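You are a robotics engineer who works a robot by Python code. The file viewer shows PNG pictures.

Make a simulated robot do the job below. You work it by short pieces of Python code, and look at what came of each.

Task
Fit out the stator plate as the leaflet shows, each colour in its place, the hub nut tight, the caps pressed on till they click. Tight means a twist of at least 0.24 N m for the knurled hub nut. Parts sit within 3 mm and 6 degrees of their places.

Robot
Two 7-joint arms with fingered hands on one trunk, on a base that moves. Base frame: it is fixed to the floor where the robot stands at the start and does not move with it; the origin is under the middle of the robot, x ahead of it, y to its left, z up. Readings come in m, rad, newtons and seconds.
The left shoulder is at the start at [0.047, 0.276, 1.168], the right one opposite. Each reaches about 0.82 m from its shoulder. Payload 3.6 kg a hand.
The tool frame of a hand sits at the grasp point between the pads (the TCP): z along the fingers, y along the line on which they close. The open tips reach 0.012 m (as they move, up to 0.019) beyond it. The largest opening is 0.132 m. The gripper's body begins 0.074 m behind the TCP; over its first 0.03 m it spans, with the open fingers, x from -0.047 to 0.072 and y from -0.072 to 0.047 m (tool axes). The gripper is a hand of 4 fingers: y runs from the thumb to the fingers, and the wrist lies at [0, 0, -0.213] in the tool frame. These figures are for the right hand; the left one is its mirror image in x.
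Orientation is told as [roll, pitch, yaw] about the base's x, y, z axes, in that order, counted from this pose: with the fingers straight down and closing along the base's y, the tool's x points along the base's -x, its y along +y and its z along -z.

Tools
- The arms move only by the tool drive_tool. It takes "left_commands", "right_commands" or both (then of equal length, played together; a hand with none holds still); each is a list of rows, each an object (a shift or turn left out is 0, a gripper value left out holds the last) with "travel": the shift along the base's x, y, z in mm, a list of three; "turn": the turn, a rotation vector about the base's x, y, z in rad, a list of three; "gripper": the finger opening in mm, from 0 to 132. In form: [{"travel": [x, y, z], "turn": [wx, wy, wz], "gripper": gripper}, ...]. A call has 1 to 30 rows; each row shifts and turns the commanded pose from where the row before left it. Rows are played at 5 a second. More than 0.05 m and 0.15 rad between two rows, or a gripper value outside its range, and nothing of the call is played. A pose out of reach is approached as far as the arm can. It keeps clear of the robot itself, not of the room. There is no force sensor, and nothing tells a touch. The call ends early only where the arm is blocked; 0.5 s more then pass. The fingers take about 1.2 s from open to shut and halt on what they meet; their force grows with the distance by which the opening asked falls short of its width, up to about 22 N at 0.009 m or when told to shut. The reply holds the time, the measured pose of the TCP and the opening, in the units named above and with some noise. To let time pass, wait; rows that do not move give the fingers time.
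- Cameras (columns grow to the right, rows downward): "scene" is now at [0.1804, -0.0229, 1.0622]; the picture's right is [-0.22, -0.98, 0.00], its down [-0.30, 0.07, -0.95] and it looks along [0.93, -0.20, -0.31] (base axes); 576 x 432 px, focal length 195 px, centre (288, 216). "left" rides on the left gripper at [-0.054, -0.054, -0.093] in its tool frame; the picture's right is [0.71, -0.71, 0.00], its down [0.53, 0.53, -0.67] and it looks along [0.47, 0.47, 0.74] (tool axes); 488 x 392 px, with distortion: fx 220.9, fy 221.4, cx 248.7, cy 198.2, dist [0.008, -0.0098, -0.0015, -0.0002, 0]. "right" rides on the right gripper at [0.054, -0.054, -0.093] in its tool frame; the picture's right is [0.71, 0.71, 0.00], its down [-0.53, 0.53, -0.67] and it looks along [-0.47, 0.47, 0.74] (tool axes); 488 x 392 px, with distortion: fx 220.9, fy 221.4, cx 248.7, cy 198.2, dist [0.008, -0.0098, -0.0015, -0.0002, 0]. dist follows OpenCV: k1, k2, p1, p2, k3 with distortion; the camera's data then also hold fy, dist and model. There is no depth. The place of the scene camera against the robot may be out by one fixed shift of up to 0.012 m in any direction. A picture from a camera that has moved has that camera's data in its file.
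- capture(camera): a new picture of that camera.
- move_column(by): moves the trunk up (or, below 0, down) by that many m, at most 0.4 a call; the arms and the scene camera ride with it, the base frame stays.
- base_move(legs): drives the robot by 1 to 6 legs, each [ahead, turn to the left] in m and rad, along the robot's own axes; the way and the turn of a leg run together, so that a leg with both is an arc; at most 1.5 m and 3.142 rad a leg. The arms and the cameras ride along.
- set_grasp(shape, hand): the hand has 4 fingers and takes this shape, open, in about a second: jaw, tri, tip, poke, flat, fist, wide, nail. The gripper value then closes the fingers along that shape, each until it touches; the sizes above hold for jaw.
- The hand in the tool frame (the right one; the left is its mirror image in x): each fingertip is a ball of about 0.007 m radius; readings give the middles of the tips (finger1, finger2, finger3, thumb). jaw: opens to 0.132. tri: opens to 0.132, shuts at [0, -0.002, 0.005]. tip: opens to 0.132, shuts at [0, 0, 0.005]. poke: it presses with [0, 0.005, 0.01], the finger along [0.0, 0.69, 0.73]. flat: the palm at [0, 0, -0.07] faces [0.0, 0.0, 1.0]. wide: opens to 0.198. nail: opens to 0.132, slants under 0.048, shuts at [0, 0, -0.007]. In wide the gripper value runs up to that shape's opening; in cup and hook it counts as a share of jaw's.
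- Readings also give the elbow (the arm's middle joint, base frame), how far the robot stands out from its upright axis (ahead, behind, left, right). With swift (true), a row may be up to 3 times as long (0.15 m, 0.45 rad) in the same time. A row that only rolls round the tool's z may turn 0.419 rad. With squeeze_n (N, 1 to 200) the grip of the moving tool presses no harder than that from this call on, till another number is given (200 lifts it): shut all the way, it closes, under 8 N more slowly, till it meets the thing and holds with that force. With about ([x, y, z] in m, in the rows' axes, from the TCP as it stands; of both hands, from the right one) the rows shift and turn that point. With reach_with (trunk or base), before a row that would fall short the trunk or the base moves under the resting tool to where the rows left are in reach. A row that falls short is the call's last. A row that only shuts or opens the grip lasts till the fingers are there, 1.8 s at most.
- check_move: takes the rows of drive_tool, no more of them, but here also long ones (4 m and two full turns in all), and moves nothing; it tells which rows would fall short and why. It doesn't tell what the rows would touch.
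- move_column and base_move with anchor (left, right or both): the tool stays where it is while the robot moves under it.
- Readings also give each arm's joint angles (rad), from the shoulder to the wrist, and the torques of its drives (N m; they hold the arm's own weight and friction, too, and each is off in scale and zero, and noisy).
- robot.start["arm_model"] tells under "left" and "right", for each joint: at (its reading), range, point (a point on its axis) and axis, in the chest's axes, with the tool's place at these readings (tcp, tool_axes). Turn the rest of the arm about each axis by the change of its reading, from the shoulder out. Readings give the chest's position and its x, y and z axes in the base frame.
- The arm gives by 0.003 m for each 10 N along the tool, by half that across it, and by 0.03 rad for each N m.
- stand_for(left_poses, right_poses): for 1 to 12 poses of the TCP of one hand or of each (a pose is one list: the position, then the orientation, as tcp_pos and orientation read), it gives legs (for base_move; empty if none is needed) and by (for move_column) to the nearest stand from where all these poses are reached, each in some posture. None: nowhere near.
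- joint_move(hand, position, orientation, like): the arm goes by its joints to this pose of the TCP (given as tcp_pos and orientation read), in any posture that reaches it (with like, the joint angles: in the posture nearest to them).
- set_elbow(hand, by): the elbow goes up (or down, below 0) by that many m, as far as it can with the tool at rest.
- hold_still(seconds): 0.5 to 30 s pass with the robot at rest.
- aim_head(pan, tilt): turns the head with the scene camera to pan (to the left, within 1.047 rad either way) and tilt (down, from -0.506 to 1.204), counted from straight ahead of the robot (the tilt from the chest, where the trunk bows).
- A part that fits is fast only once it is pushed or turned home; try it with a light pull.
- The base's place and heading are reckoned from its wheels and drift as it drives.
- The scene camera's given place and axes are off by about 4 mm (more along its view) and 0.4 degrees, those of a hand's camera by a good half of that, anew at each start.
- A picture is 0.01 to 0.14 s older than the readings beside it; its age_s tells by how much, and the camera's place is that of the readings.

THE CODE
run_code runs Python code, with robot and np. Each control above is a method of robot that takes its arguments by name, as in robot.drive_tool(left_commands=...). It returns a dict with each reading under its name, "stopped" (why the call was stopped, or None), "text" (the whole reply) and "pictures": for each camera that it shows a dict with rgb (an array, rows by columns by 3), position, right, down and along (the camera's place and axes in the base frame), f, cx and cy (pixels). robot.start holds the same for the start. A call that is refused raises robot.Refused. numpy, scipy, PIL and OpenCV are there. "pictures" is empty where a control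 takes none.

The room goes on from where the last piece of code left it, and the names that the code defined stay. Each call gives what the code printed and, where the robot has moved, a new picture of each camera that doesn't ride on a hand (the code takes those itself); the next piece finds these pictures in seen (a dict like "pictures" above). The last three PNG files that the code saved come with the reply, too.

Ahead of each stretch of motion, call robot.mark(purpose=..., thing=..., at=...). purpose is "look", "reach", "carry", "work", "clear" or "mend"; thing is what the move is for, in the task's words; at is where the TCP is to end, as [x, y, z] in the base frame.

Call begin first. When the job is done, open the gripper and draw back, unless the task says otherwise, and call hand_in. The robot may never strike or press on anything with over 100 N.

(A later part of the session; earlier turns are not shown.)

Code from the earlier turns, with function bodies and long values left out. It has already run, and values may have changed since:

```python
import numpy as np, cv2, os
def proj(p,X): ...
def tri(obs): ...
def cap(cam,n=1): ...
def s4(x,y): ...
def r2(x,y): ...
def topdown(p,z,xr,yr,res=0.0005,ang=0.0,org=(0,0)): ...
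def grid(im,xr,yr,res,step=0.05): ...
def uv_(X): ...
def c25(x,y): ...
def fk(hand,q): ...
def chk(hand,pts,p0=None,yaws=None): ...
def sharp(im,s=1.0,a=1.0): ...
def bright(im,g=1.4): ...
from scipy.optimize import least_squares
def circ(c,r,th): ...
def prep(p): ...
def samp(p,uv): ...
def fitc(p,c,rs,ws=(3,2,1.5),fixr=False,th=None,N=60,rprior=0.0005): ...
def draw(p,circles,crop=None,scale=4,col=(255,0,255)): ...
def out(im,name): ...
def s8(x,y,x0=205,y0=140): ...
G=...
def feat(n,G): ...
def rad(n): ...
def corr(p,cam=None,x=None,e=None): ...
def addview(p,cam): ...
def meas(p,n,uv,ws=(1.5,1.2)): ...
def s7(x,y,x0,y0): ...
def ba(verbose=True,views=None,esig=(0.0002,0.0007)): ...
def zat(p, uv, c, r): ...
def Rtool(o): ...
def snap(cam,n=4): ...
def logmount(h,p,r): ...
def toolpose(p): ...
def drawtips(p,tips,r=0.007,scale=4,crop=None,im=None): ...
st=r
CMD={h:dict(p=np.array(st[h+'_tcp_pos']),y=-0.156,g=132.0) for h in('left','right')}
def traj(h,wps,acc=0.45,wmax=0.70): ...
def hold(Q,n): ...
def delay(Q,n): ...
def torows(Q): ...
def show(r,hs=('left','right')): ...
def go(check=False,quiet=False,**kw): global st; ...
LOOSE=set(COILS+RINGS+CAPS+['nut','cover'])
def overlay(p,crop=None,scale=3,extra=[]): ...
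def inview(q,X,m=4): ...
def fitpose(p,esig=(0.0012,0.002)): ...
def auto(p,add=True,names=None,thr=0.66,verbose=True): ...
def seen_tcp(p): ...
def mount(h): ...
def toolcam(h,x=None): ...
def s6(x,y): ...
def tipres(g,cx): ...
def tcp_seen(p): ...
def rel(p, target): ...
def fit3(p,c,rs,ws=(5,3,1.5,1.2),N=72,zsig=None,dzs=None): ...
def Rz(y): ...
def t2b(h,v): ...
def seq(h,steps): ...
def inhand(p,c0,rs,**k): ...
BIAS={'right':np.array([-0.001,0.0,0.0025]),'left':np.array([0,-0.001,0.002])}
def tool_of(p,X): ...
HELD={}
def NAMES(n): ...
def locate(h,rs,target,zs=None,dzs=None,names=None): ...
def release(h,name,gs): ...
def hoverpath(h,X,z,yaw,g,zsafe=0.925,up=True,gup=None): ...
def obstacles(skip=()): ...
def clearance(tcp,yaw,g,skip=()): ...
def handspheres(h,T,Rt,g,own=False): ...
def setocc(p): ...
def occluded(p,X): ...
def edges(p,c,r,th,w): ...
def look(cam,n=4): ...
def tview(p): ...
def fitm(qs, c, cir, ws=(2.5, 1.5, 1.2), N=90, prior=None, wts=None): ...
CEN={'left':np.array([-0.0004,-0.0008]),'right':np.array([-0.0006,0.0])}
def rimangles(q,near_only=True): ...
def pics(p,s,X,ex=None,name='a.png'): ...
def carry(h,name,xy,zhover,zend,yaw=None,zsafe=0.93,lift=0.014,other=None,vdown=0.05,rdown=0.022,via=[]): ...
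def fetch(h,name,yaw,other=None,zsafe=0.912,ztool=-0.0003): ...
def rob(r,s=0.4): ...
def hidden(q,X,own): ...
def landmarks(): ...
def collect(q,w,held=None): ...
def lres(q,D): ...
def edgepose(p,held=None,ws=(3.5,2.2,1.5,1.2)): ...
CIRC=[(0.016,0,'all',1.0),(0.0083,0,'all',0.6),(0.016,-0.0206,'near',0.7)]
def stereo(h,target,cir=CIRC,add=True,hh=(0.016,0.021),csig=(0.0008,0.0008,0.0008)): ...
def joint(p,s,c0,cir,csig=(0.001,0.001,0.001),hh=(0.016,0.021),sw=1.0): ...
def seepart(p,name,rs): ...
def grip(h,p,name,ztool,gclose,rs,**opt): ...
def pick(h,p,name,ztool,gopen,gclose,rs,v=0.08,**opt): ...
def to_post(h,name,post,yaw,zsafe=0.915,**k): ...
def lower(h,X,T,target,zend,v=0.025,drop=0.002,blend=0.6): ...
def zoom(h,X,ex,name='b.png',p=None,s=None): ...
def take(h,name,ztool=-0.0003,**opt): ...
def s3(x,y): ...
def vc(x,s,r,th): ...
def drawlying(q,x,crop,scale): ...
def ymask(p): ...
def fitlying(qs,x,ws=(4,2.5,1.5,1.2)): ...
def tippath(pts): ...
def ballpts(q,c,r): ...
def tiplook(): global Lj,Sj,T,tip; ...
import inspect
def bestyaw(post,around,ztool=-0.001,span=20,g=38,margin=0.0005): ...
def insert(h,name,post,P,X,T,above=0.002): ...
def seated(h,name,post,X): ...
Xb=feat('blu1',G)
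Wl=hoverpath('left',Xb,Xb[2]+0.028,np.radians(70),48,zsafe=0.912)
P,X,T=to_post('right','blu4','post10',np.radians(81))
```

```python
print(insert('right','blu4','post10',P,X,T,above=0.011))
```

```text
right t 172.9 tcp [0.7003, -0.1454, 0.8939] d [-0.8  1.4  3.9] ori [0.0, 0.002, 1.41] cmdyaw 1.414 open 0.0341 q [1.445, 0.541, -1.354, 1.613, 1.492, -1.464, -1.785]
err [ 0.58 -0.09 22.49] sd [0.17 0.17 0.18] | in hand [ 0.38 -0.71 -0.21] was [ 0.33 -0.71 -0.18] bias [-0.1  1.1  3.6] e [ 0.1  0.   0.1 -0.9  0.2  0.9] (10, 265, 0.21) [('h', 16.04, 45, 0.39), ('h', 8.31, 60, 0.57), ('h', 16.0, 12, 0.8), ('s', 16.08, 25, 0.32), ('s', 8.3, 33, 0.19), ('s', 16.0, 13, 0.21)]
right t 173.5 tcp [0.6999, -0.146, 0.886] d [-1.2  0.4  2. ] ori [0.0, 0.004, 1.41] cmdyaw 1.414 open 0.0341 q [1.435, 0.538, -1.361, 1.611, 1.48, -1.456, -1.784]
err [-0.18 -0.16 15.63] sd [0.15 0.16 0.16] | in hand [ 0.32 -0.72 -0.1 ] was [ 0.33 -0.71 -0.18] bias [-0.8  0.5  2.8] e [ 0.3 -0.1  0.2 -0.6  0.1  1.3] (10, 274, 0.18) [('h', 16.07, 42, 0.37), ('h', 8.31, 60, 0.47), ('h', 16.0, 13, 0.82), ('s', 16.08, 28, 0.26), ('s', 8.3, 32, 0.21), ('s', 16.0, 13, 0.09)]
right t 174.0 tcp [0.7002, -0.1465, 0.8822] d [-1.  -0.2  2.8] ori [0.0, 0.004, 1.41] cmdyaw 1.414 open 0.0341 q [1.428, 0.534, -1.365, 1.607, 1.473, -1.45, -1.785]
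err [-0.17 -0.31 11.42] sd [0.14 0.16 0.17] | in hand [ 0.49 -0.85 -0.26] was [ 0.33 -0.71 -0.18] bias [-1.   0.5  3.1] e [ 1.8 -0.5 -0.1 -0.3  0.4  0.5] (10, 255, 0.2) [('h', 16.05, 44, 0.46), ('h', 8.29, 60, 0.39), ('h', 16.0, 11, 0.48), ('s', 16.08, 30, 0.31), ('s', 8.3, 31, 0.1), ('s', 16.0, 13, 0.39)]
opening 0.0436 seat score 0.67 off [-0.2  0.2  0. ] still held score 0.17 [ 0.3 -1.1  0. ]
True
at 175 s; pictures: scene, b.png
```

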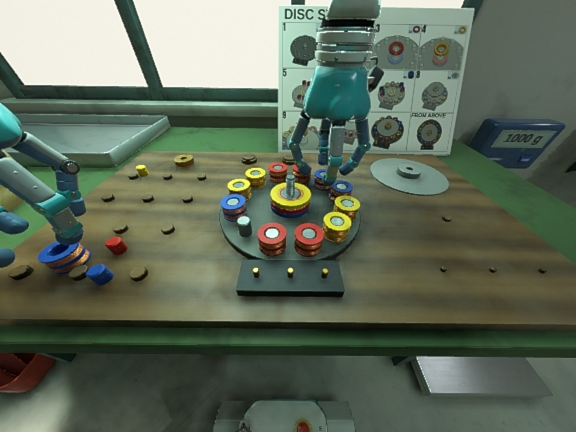

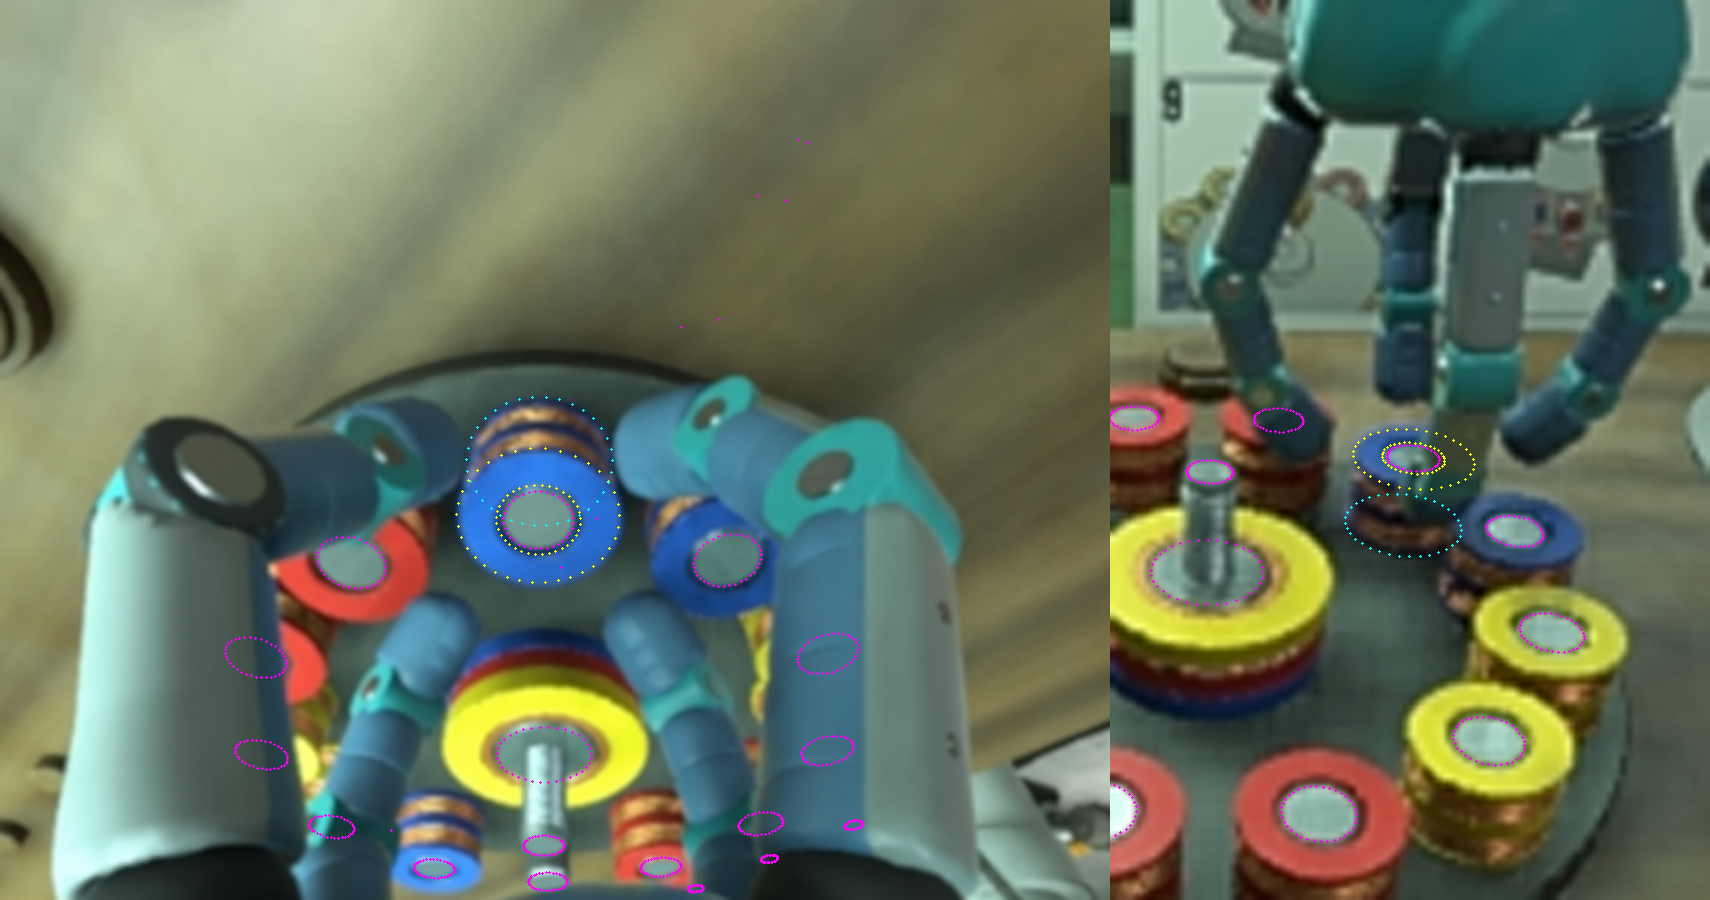

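```python
Xc=feat('cover',G);print(Xc,rad('cover'))
Wr=hoverpath('right',Xc,Xc[2]+0.028,np.radians(40),56,zsafe=0.915)
take('left','blu1',ztool=-0.0006,right=hold(traj('right',Wr),1))
```

```text
[ 0.7286 -0.3224  0.8544] [0.019, 0.006]
blu1 hover: moved [0.1 0.  0. ] fit [-1.9  1.3 28.6] score 0.76 bias [-0.2 -2.5  3.1]
left t 177.6 tcp [0.5998, 0.1714, 0.8617] d [-1.5 -2.7  3. ] ori [0.001, -0.003, 1.222] cmdyaw 1.222 open 0.0436 q [1.15, 1.182, -1.365, 2.417, -1.847, 1.386, 1.306]
right t 177.6 tcp [0.7294, -0.3217, 0.8828] d [-0.6  1.   2.8] ori [-0.002, 0.004, 0.698] cmdyaw 0.698 open 0.0554 q [1.321, 0.904, -1.319, 1.595, 1.518, -1.424, -1.473]
blu1 before closing: moved [0.3 0.3 0. ] fit [-2.2 -0.2 -0.7] free [-2.6 -0.7 -1.5] score 0.67
left t 179.0 tcp [0.6009, 0.1741, 0.8616] d [-0.7 -1.9  2.9] ori [0.001, -0.003, 1.222] cmdyaw 1.222 open 0.0318 q [1.147, 1.19, -1.365, 2.419, -1.848, 1.382, 1.299]
in hand [-0.06 -0.88 -0.96] [16.1151  8.322 ] score 0.61 [[-0.0203, 0.0002, 0.0039], [-0.0001, 0.0203, 0.0038], [0.0213, 0.0004, 0.0036], [-0.0002, -0.0216, 0.0043]]
at 179 s; pictures: scene, c.png
```

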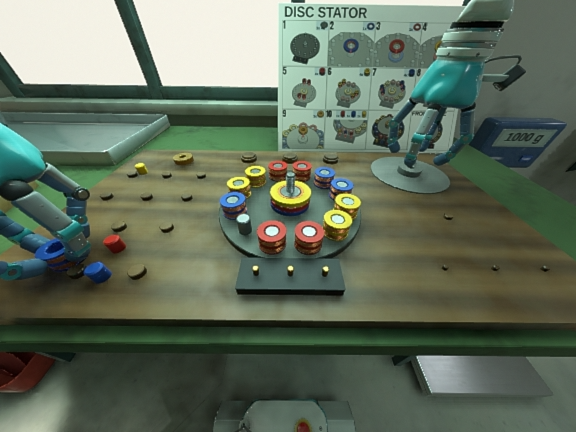

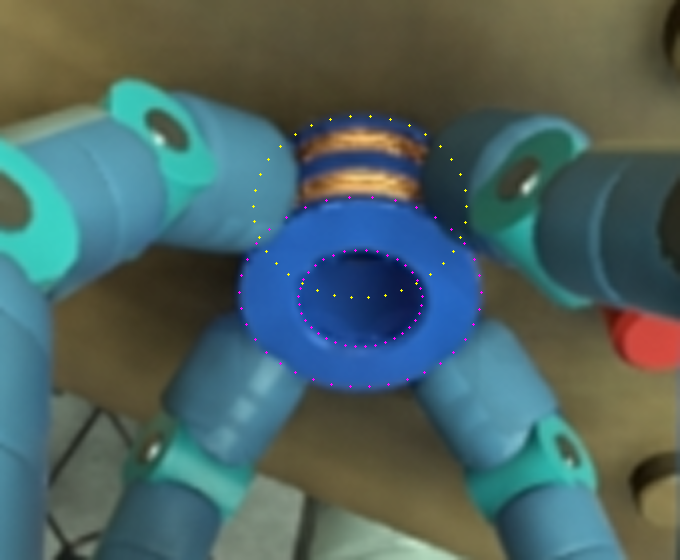

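```python
P,X,T=to_post('left','blu1','post4',np.radians(81))
```

```text
left t 181.4 tcp [0.6086, -0.0207, 0.8947] d [-1.1 -1.3  1.4] ori [0.001, -0.004, 1.414] cmdyaw 1.414 open 0.0322 q [1.41, 0.55, -1.339, 2.007, -1.707, 1.522, 1.731]
err [ 0.61 -1.1  25.19] sd [0.11 0.1  0.12] | in hand [-0.19 -1.35 -1.57] was [-0.06 -0.88 -0.96] bias [-0.8 -1.5  1.6] e [ 0.8  0.4 -0.3 -0.3 -1.1 -0.4] (8, 223, 0.15) [('h', 16.09, 54, 0.51), ('h', 8.31, 57, 0.2), ('h', 16.0, 12, 0.13), ('s', 16.11, 31, 0.2), ('s', 8.31, 50, 0.2), ('s', 16.0, 13, 0.31)]
at 181 s; pictures: scene, a.png
```

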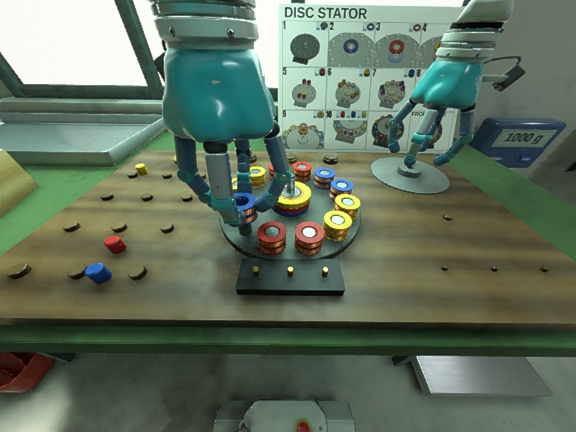

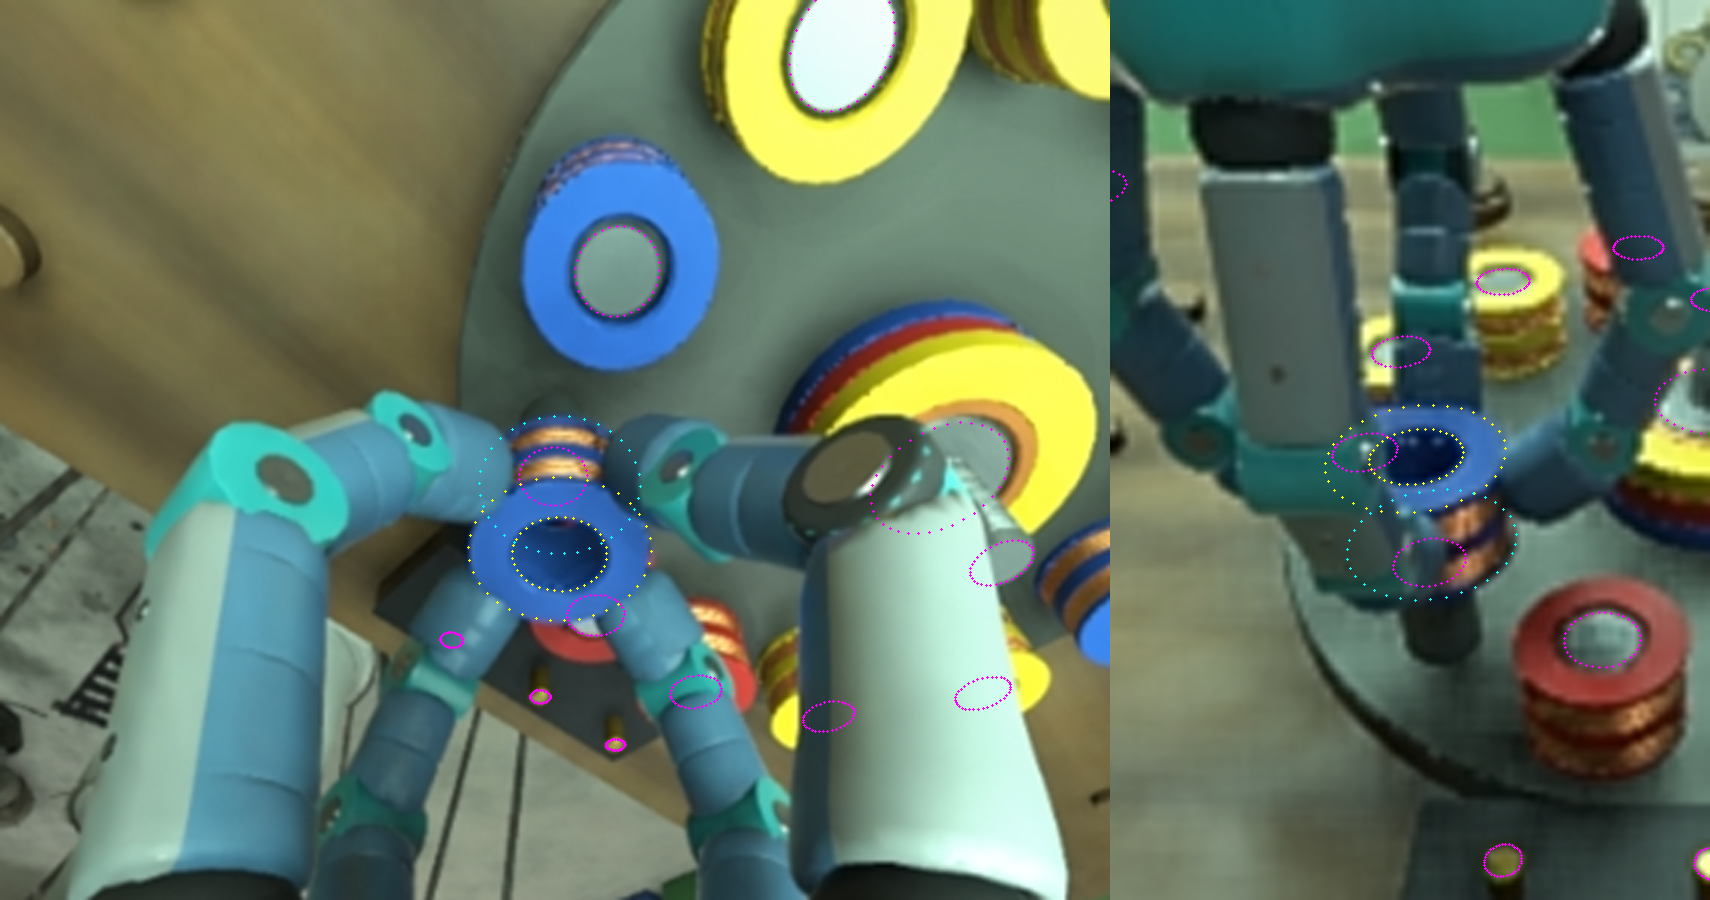

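```python
print(insert('left','blu1','post4',P,X,T,above=0.011))
```

```text
left t 182.5 tcp [0.6096, -0.0195, 0.8866] d [ 0.5 -0.5  3. ] ori [0.001, -0.004, 1.414] cmdyaw 1.414 open 0.0323 q [1.396, 0.545, -1.353, 2.004, -1.728, 1.511, 1.728]
err [ 0.84 -0.59 16.69] sd [0.1  0.1  0.12] | in hand [-0.38 -1.4  -1.9 ] was [-0.19 -1.35 -1.57] bias [-0.1 -1.5  2.5] e [ 0.2  0.1 -0.4  0.6 -0.6  0.5] (10, 255, 0.11) [('h', 16.1, 51, 0.45), ('h', 8.3, 58, 0.2), ('h', 16.0, 12, 0.15), ('s', 16.08, 36, 0.12), ('s', 8.32, 48, 0.22), ('s', 16.0, 10, 0.47)]
left t 183.9 tcp [0.6072, -0.0183, 0.8809] d [-1.4  0.3  3. ] ori [0.001, -0.002, 1.414] cmdyaw 1.414 open 0.0323 q [1.386, 0.543, -1.361, 2.004, -1.744, 1.503, 1.731]
err [ 0.01 -0.14 10.92] sd [0.1  0.1  0.12] | in hand [-0.38 -1.52 -1.87] was [-0.19 -1.35 -1.57] bias [-0.5 -1.5  2.4] e [ 0.1 -1.   0.2  0.3 -0.5  0.2] (10, 264, 0.11) [('h', 16.09, 53, 0.59), ('h', 8.31, 59, 0.19), ('h', 16.0, 12, 0.1), ('s', 16.09, 36, 0.12), ('s', 8.33, 47, 0.24), ('s', 16.0, 9, 0.48)]
opening 0.0402 seat score 0.57 off [ 0.1 -0.3  0. ] still held score 0.20 [0.5 0.3 0. ]
True
at 185 s; pictures: scene, b.png
```

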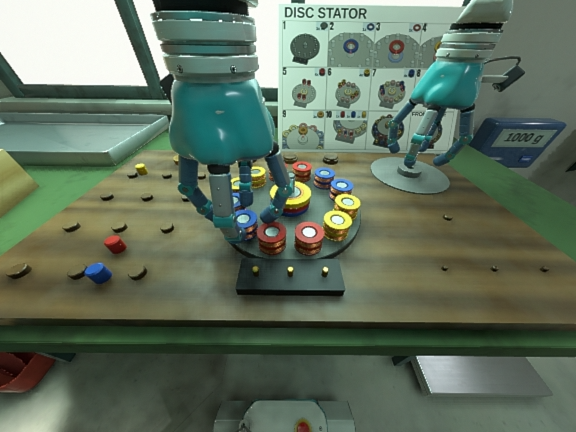

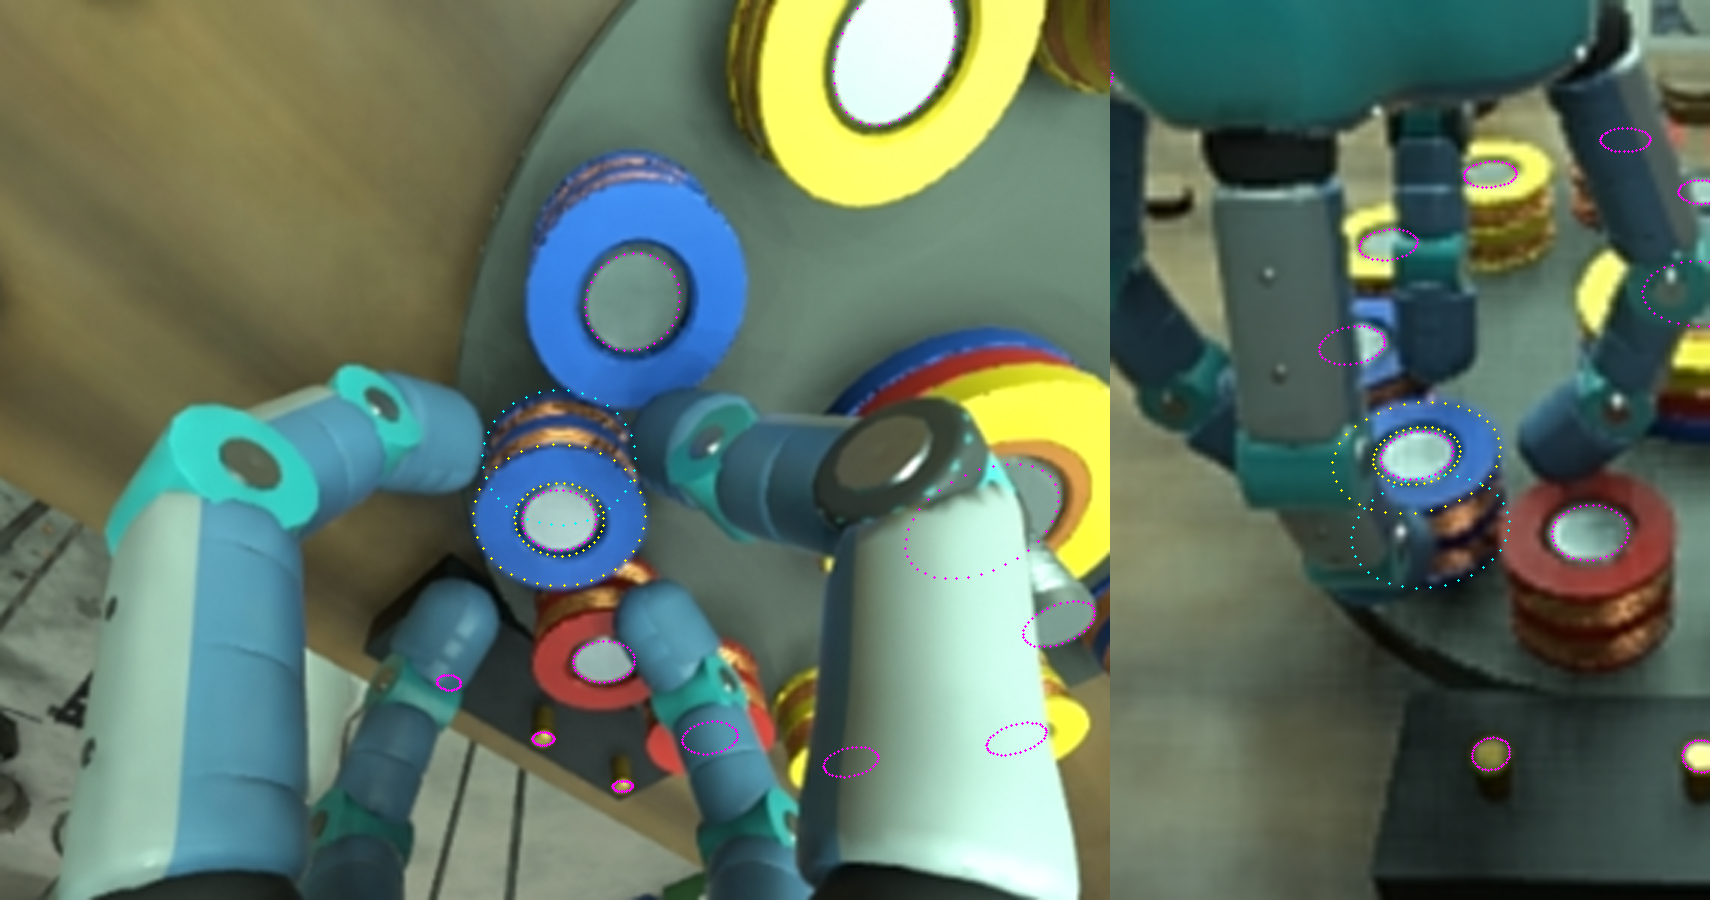

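```python
Rc=look('right',3) if 'n' in inspect.signature(look).parameters else look('right')
print(edgepose(Rc));qR=corr(Rc,e=Rc['e'])
Sc=look('scene',8);auto(Sc,add=False,verbose=False);qS=corr(Sc,e=Sc['e'])
print(Rc['e']*1000)
Xc=feat('cover',G)
out(np.hstack([draw(qR,[(Xc,0.019),(Xc,0.006),(Xc-[0,0,0.011],0.019),(Xc-[0,0,0.011],0.068)],(100,20,400,280),3.2),cv2.resize(draw(qS,[(Xc,0.019),(Xc,0.006),(Xc-[0,0,0.011],0.068)],(365,130,455,210),10),(936,832))]),'b.png')
print(CIRC)
```

```text
None
[ 0.1453  1.0229  0.8921  0.776  -0.0504  0.2225]
[(0.0161, 0, 'all', 1.0), (0.0083, 0, 'all', 0.6), (0.016, -0.0206, 'near', 0.7)]
at 185 s; pictures: b.png
```

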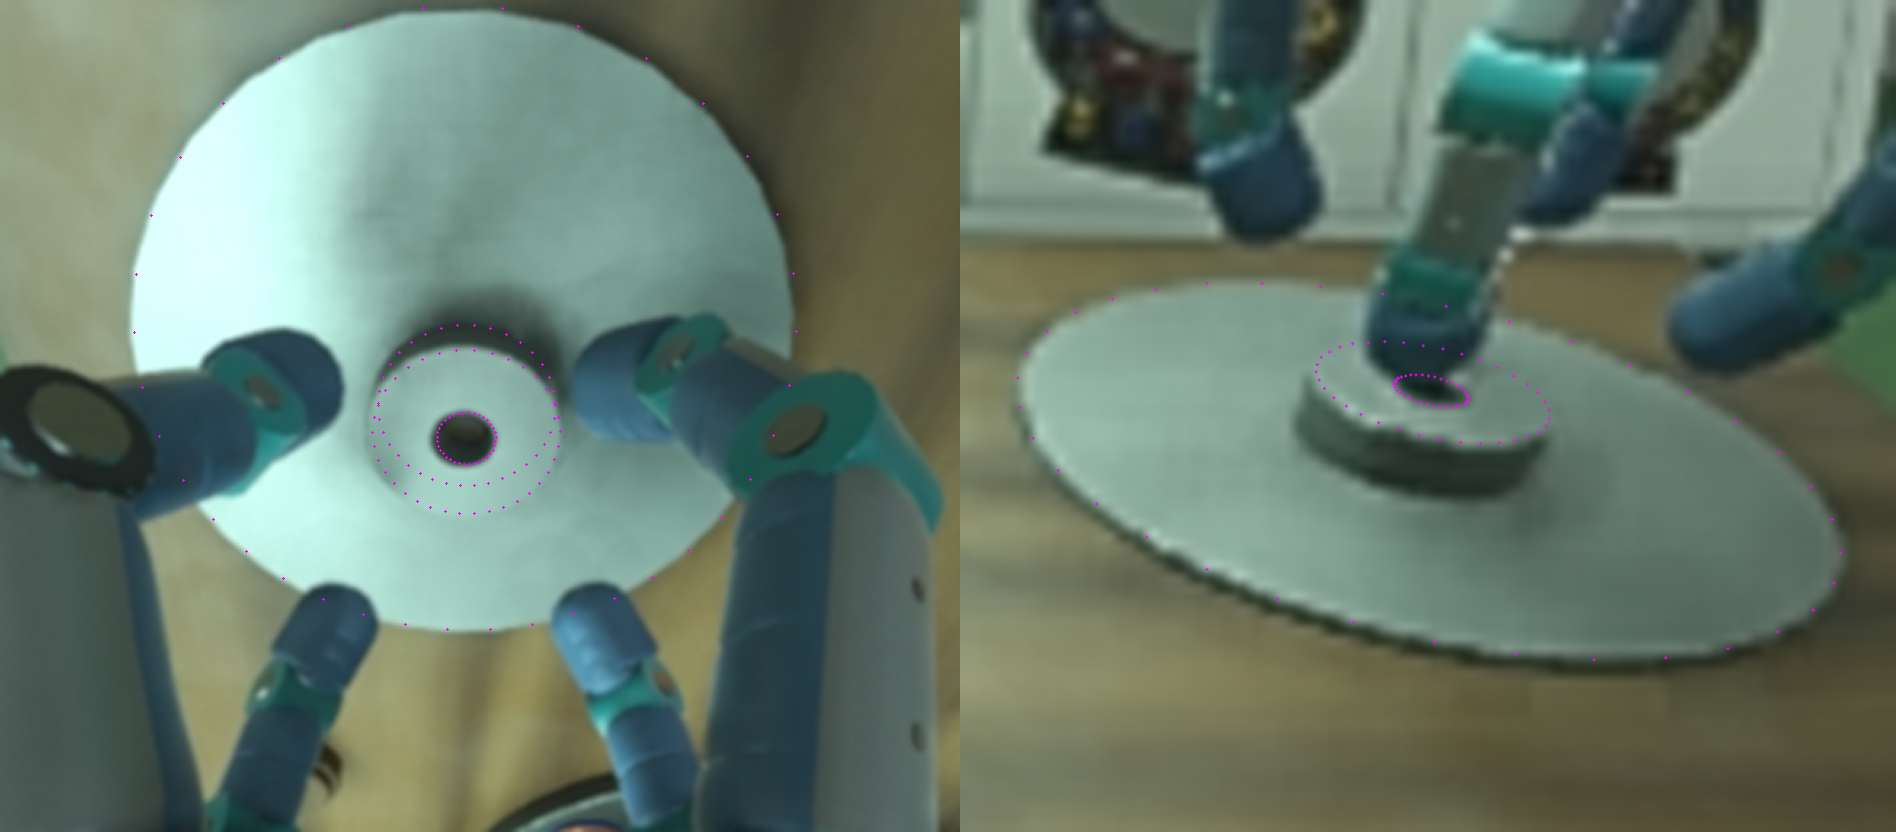

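```python
def multifit(views,x0,cirf,sig,ws=(2.5,1.6,1.2),N=72):
    x=np.array(x0,float);th0=np.linspace(0,2*np.pi,N,endpoint=False)
    for w in ws:
        H=[]
        for j,v in enumerate(views):
            for i,(C,r,m) in enumerate(cirf(x)):
                az=np.arctan2(*(v['position']-C)[1::-1])
                th=th0 if m=='all' else th0[np.cos(th0-az)>0.3] if m=='near' else th0[np.cos(th0-az)<-0.1]
                e,n,g,ok=edges(v,C,r,th,w)
                if ok.sum(): H.append((j,i,th[ok],e[ok],n[ok],np.minimum(1,g[ok]/20)))
        def f(x):
            cs=cirf(x);o=[(x-x0)/sig]
            for j,i,th,e,n,g in H: o.append(rob(((proj(views[j],circ(cs[i][0],cs[i][1],th))-e)*n).sum(1),0.4)*g/0.6)
            return np.concatenate(o)
        sol=least_squares(f,x,x_scale=sig);x=sol.x
    cs=cirf(x)
    info=[(j,i,len(th),round(float(np.median(np.abs(((proj(views[j],circ(cs[i][0],cs[i][1],th))-e)*n).sum(1)))),2)) for j,i,th,e,n,g in H]
    return x,np.sqrt(np.diag(np.linalg.inv(sol.jac.T@sol.jac))),info
cf=lambda x:[(x[:3],x[4],'near'),(x[:3],x[5],'all'),(np.r_[x[:2],x[3]],x[6],'all'),(np.r_[x[:2],x[3]],x[4],'near')]
xc,sd,info=multifit([qR,qS],np.r_[Xc,0.8434,0.019,0.0062,0.068],cf,np.array([0.003]*7))
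print(xc,sd*1000,info)
print('stud',rad('stud'),feat('stud',G),'hub',rad('hub'),feat('hub',G))
print('tool',tool_of(Rc,xc[:3]),tcp_seen(Rc)[0]-CMD['right']['p'])
ex=[(C,r) for C,r,m in cf(xc)]
out(np.hstack([draw(qR,ex,(190,100,300,200),8),draw(qS,ex,(385,150,435,190),20)]),'b.png')
```

```text
[ 0.7292 -0.3222  0.8543  0.8435  0.0199  0.0064  0.0678] [0.0527 0.0727 0.1256 0.1302 0.0739 0.0528 0.0772] [(0, 0, 29, 0.11), (0, 1, 72, 0.09), (0, 2, 48, 0.11), (0, 3, 25, 0.1), (1, 0, 29, 0.21), (1, 1, 41, 0.11), (1, 2, 68, 0.25), (1, 3, 29, 0.2)]
stud [0.005] [ 0.6554 -0.083   0.8983] hub [0.013] [ 0.6554 -0.083   0.8722]
tool [ 0.0007 -0.0008  0.0296] [-0.0007  0.0015  0.0039]
at 185 s; pictures: b.png
```

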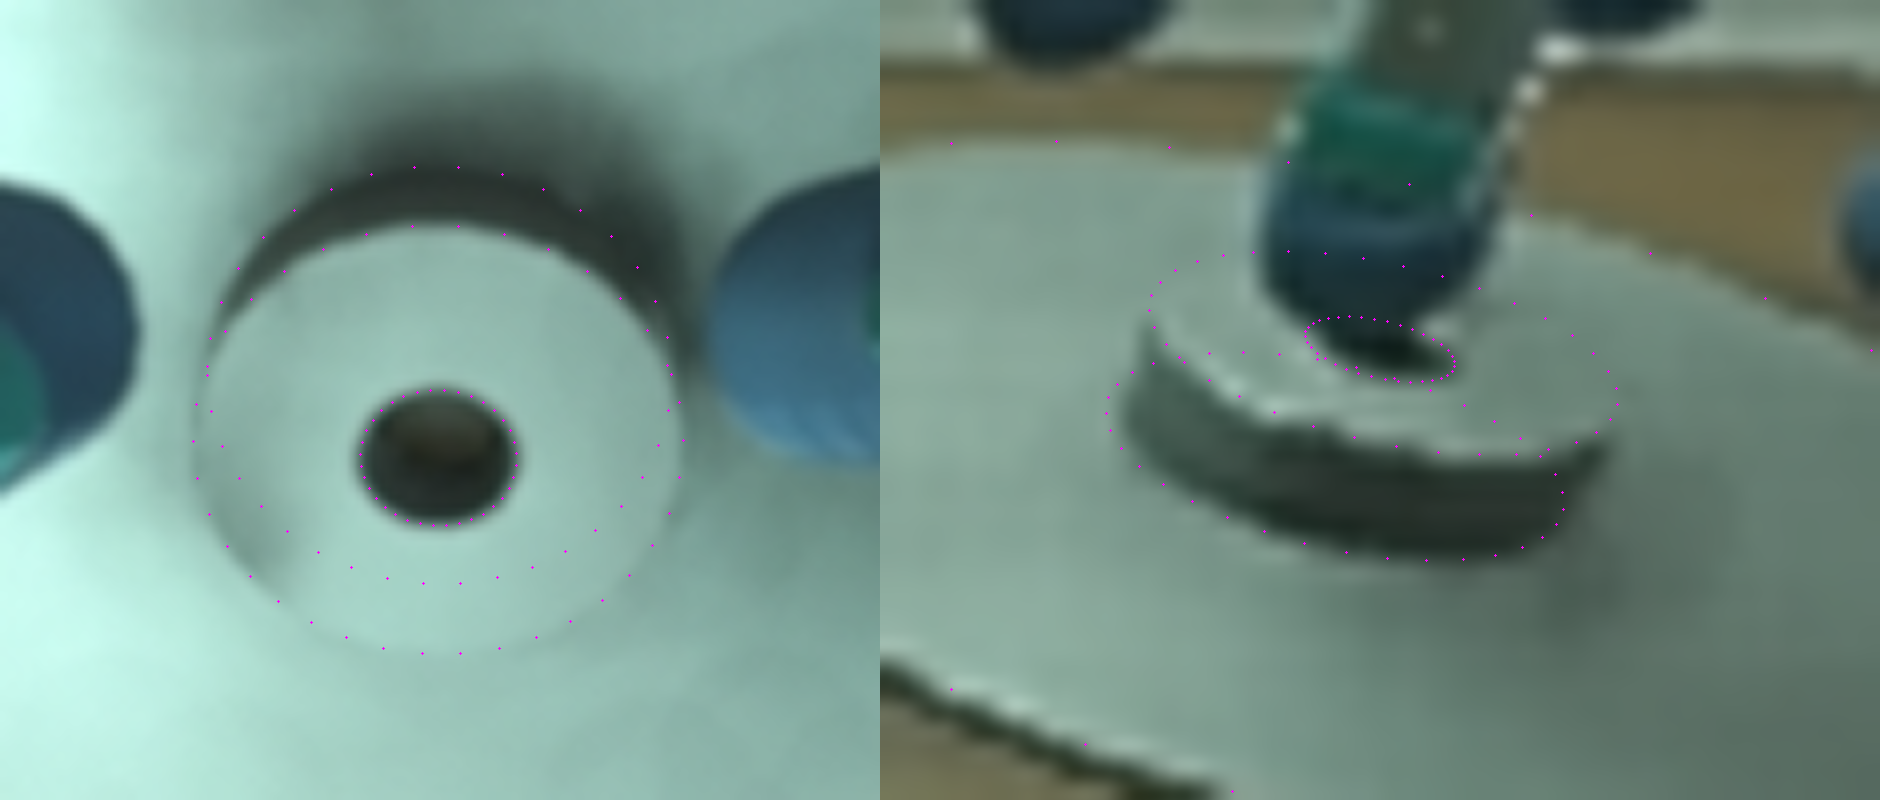

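```python
print([k for k in G if 'cov' in k or 'nut' in k or 'cap' in k or 'pin' in k])
G['coverx'],G['covery'],G['zcov']=xc[0],xc[1],xc[2]
print(feat('cover',G))
Xn=feat('nut',G);print(Xn,rad('nut'),[(y,round(float(clearance(Xn,np.radians(y),50,['nut'])[0]*1000),1)) for y in range(90,180,10)])
Wl=hoverpath('left',Xn,Xn[2]+0.028,np.radians(125),52,zsafe=0.916)
Ql=hold(traj('left',Wl),1)
r=go(check=True,left=Ql)
```

```text
['zpin', 'upin', 'dpin', 'zcap', 'znut', 'zcov', 'nutx', 'nuty', 'capYx', 'capYy', 'capRx', 'capRy', 'capBx', 'capBy', 'coverx', 'covery']
[ 0.7292 -0.3222  0.8543]
[0.831  0.1041 0.8533] [0.018, 0.006] [(90, 24.1), (100, 17.8), (110, 13.6), (120, 12.5), (130, 14.9), (140, 20.1), (150, 26.9), (160, 34.3), (170, 31.4)]
11 rows every row is in reach
left fingertips at the last pose, as now bent (base frame): [[0.816, 0.124, 0.876], [0.81, 0.088, 0.876], [0.846, 0.082, 0.876], [0.853, 0.118, 0.876]]
at 185 s; pictures: scene
```

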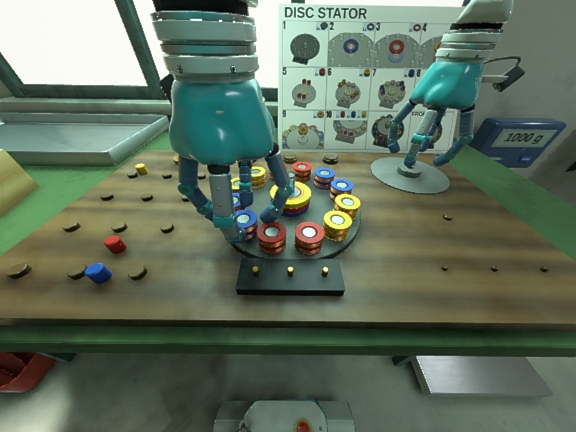

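```python
h='right'
Wl=hoverpath('left',Xn,Xn[2]+0.028,np.radians(135),52,zsafe=0.916);Ql=hold(traj('left',Wl),1)
b=tcp_seen(Rc)[0]-CMD[h]['p'];tg=xc[:3]+[0,0,-0.0002]-t2b(h,[*CEN[h],0]);pc=tg-(0.4*b+0.6*BIAS[h])
robot.mark(purpose='reach',thing='cover disc',at=[float(x) for x in tg])
go(right=[dict(p=pc+[0,0,0.5*(CMD[h]['p'][2]-pc[2])],v=0.08,r=0.01),dict(p=pc,g=51,v=0.06)],left=Ql)
Rc=look('right');edgepose(Rc);qR=corr(Rc,e=Rc['e'])
Sc=look('scene',6);auto(Sc,add=False,verbose=False);qS=corr(Sc,e=Sc['e'])
x2,sd,info=multifit([qR,qS],xc,cf,np.array([0.002,0.002,0.0005,0.0005,0.0001,0.0001,0.0001]))
print(x2,info,'tool',tool_of(Rc,x2[:3])*1000,CEN)
ex=[(C,r) for C,r,m in cf(x2)]
out(np.hstack([draw(qR,ex,(170,100,320,250),6),draw(qS,ex,(380,140,440,200),15)]),'b.png')
```

```text
left t 187.9 tcp [0.831, 0.1024, 0.8797] d [-0.9 -2.   0.9] ori [0.0, -0.001, 2.355] cmdyaw 2.356 open 0.0498 q [1.328, 0.764, -1.279, 1.384, -1.651, 1.454, 1.819]
right t 187.9 tcp [0.7277, -0.3213, 0.8548] d [-2.2  2.1  3.7] ori [-0.002, 0.002, 0.698] cmdyaw 0.698 open 0.0513 q [1.276, 0.878, -1.339, 1.567, 1.475, -1.375, -1.48]
[ 0.7287 -0.3215  0.8546  0.8437  0.0199  0.0064  0.0678] [(0, 0, 29, 0.11), (0, 1, 72, 0.1), (0, 2, 36, 0.2), (0, 3, 27, 0.29), (1, 0, 14, 0.4), (1, 1, 8, 0.1), (1, 2, 56, 0.2), (1, 3, 17, 0.3)] tool [ 0.7635 -0.6532  1.0198] {'left': array([-0.0004, -0.0008]), 'right': array([-0.0006,  0.    ])}
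at 188 s; pictures: scene, b.png
```

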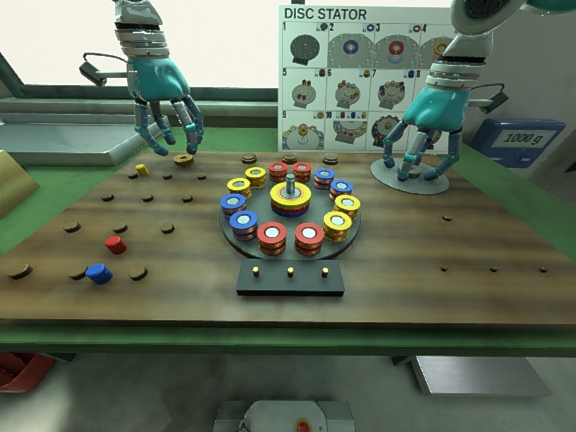

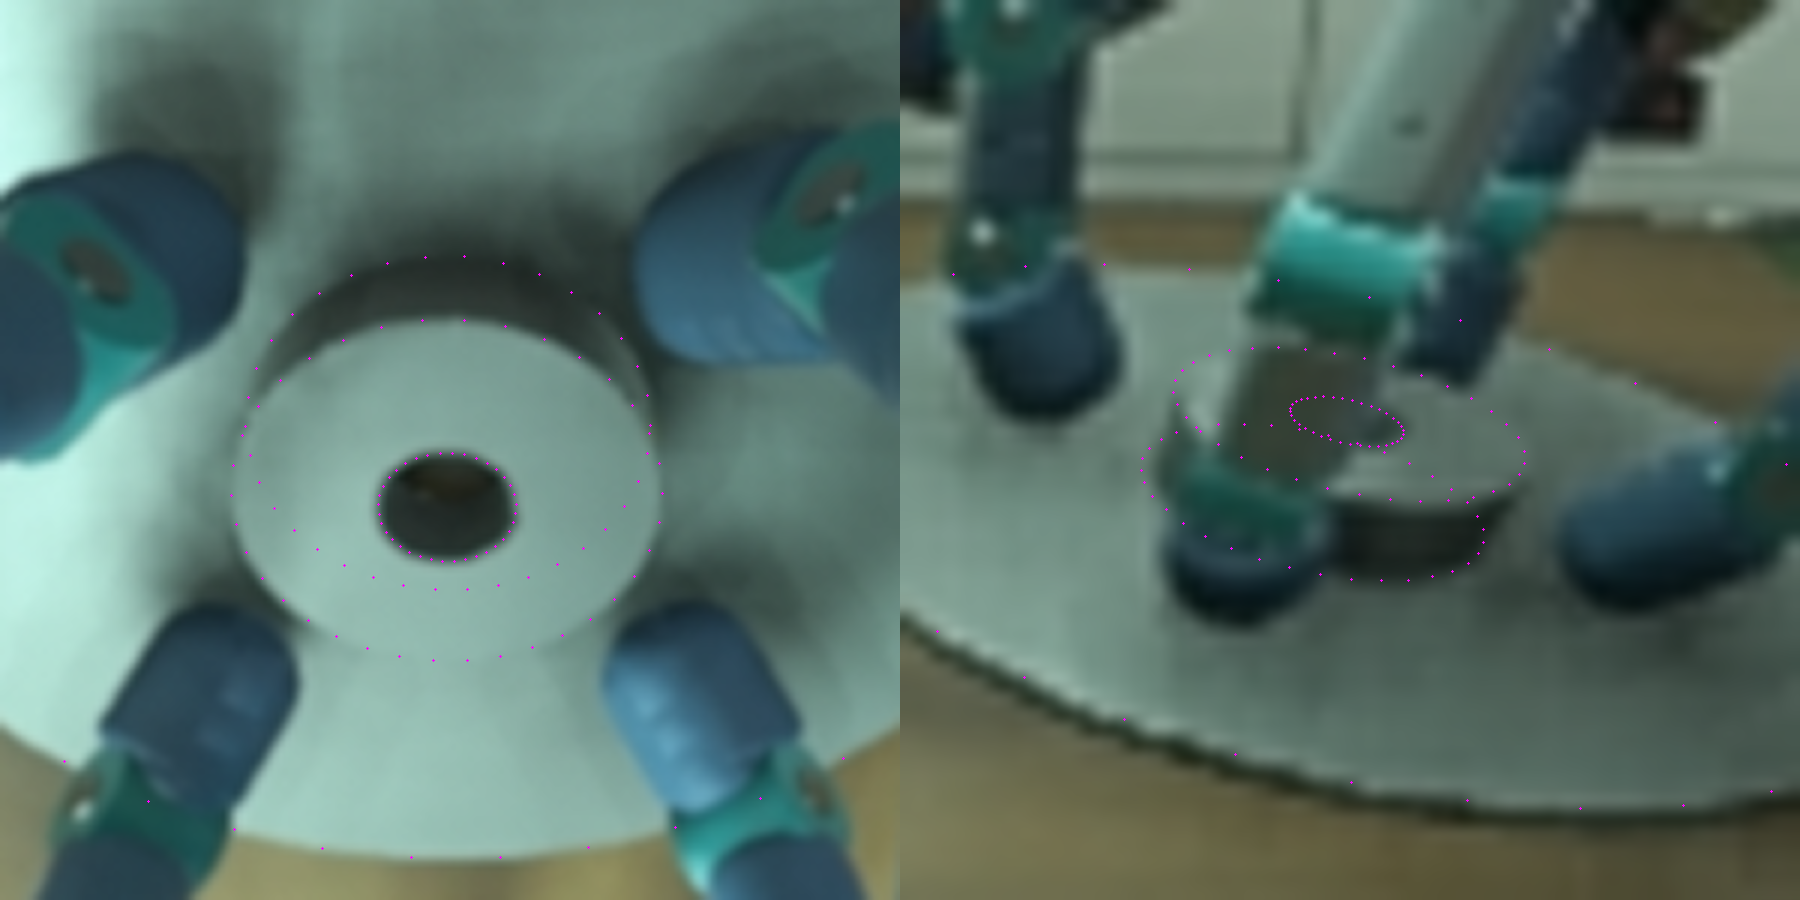

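```python
c=tool_of(Rc,x2[:3]);d=np.array([c[0]-CEN[h][0],c[1]-CEN[h][1],c[2]+0.0003])
go(right=seq(h,[dict(d=t2b(h,d),g=47),dict(g=42),dict(g=35)]))
Rc=look('right');edgepose(Rc);qR=corr(Rc,e=Rc['e'])
Sc=look('scene',10);auto(Sc,add=False,verbose=False);qS=corr(Sc,e=Sc['e'])
x3,sd,info=multifit([qR,qS],x2,cf,np.array([0.002,0.002,0.0005,0.0005,0.0001,0.0001,0.0001]))
c=tool_of(Rc,x3[:3]);print(x3,info,'tool',c*1000,st['right_fingertips'])
ex=[(C,r) for C,r,m in cf(x3)]
out(np.hstack([draw(qR,ex,(170,100,320,250),6),draw(qS,ex,(380,140,440,200),15)]),'b.png')
out(np.hstack([zoom(qS,(275,0,475,155),5),cv2.resize(zoom(qS,(210,150,370,305),5),(800,775))]),'a.png')
```

```text
right t 188.7 tcp [0.7273, -0.3222, 0.8531] d [-1.9  2.6  3.3] ori [-0.002, 0.005, 0.698] cmdyaw 0.698 open 0.0431 q [1.272, 0.878, -1.34, 1.567, 1.473, -1.375, -1.482]
[ 0.7281 -0.3221  0.8541  0.8435  0.0198  0.0063  0.0676] [(0, 0, 21, 0.2), (0, 1, 72, 0.1), (0, 2, 35, 0.32), (0, 3, 6, 0.45), (1, 0, 15, 0.11), (1, 2, 56, 0.1), (1, 3, 18, 0.3)] tool [-0.064  -0.7757 -1.4332] [[0.0237, 0.0001, 0.0031], [-0.0003, 0.0223, 0.003], [-0.0242, 0.0, 0.0027], [-0.0001, -0.0243, 0.0032]]
Traceback (most recent call last):
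  File "code94", line 9, in <module>
    out(np.hstack([zoom(qS,(275,0,475,155),5),cv2.resize(zoom(qS,(210,150,370,305),5),(800,775))]),'a.png')
                   ~~~~^^^^^^^^^^^^^^^^^^^^^^
  File "code50", line 3, in zoom
    p=p or look(h);s=s or look('scene',8)
           ~~~~^^^
  File "code35", line 34, in look
    p=cap(cam,n);p['cam']=cam;p['st']={k:v for k,v in st.items() if k!='pictures'};p['cmd']={h:dict(CMD[h]) for h in CMD};setocc(p);prep(p);p['e']=np.zeros(6)
  File "code2", line 33, in cap
    ps=[robot.capture(camera=cam)['pictures'][cam] for i in range(n)]
        ~~~~~~~~~~~~~^^^^^^^^^^^^
Refused: Expecting value: line 1 column 200001 (char 200000)
at 189 s; pictures: scene, b.png
```

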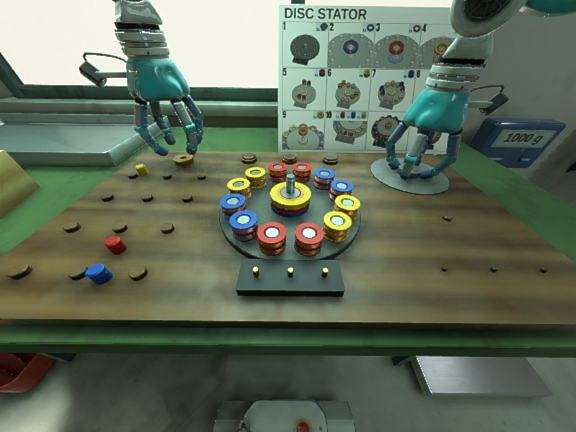

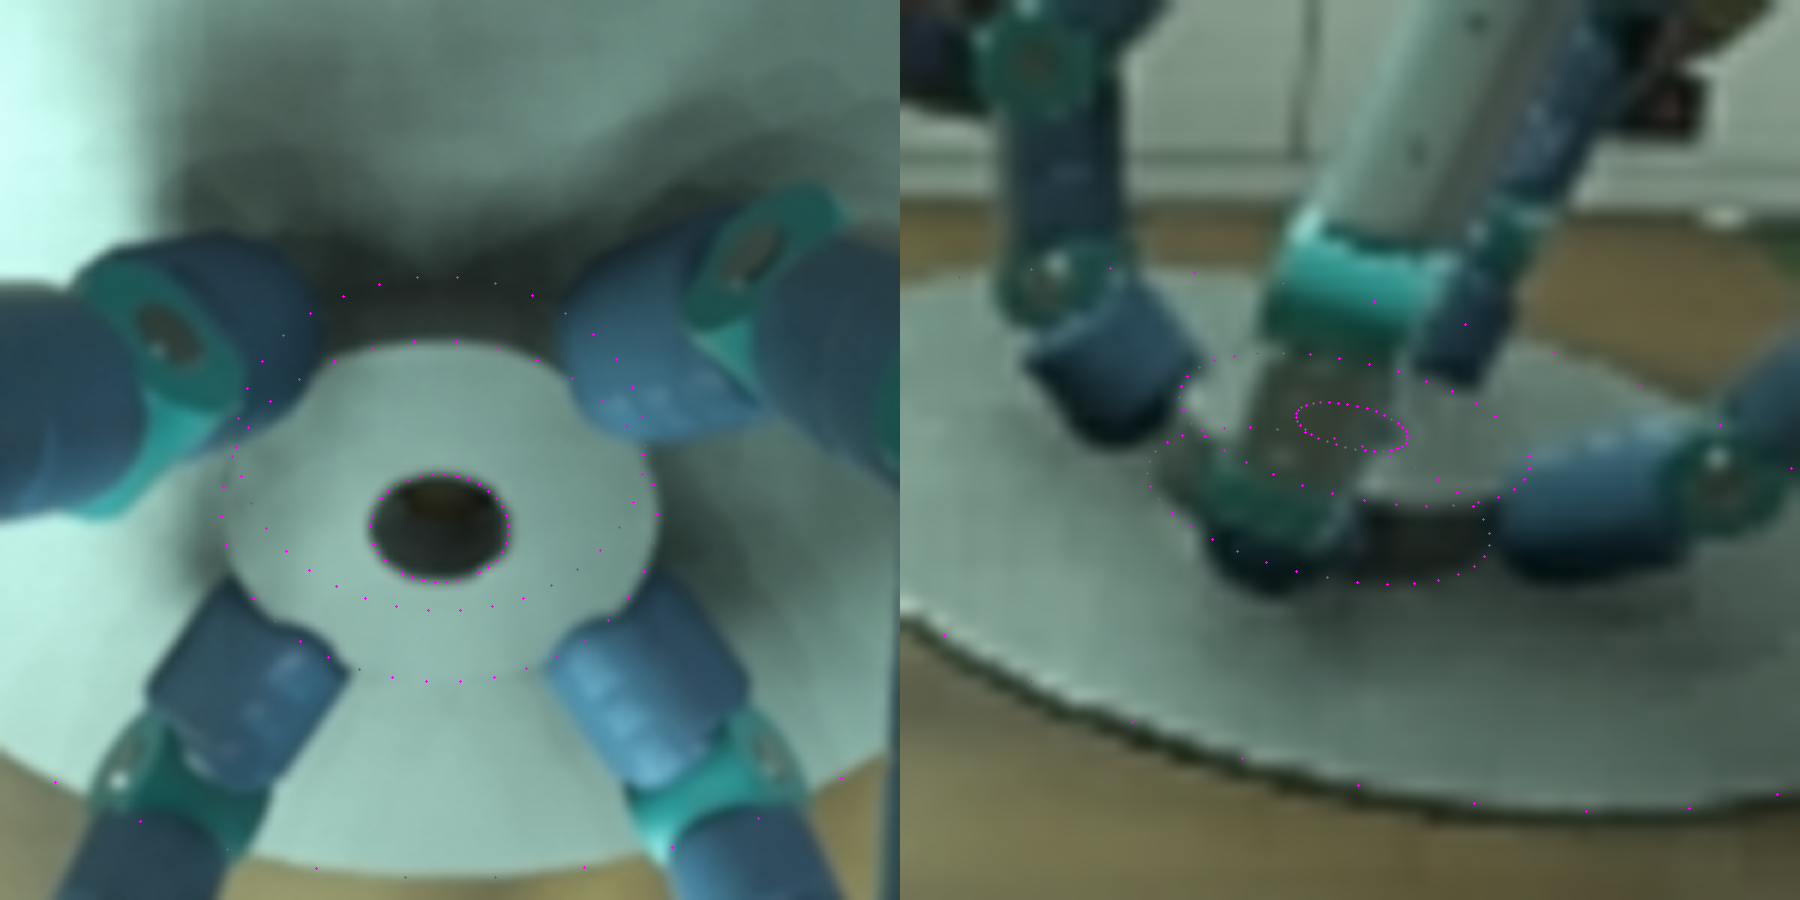

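```python
HELD['right']=c.copy();LOOSE.discard('cover')
out(np.hstack([draw(qS,[],(275,0,475,155),5),draw(qS,[],(210,150,370,305),5)]),'a.png')
```

```text
at 189 s; pictures: a.png
```

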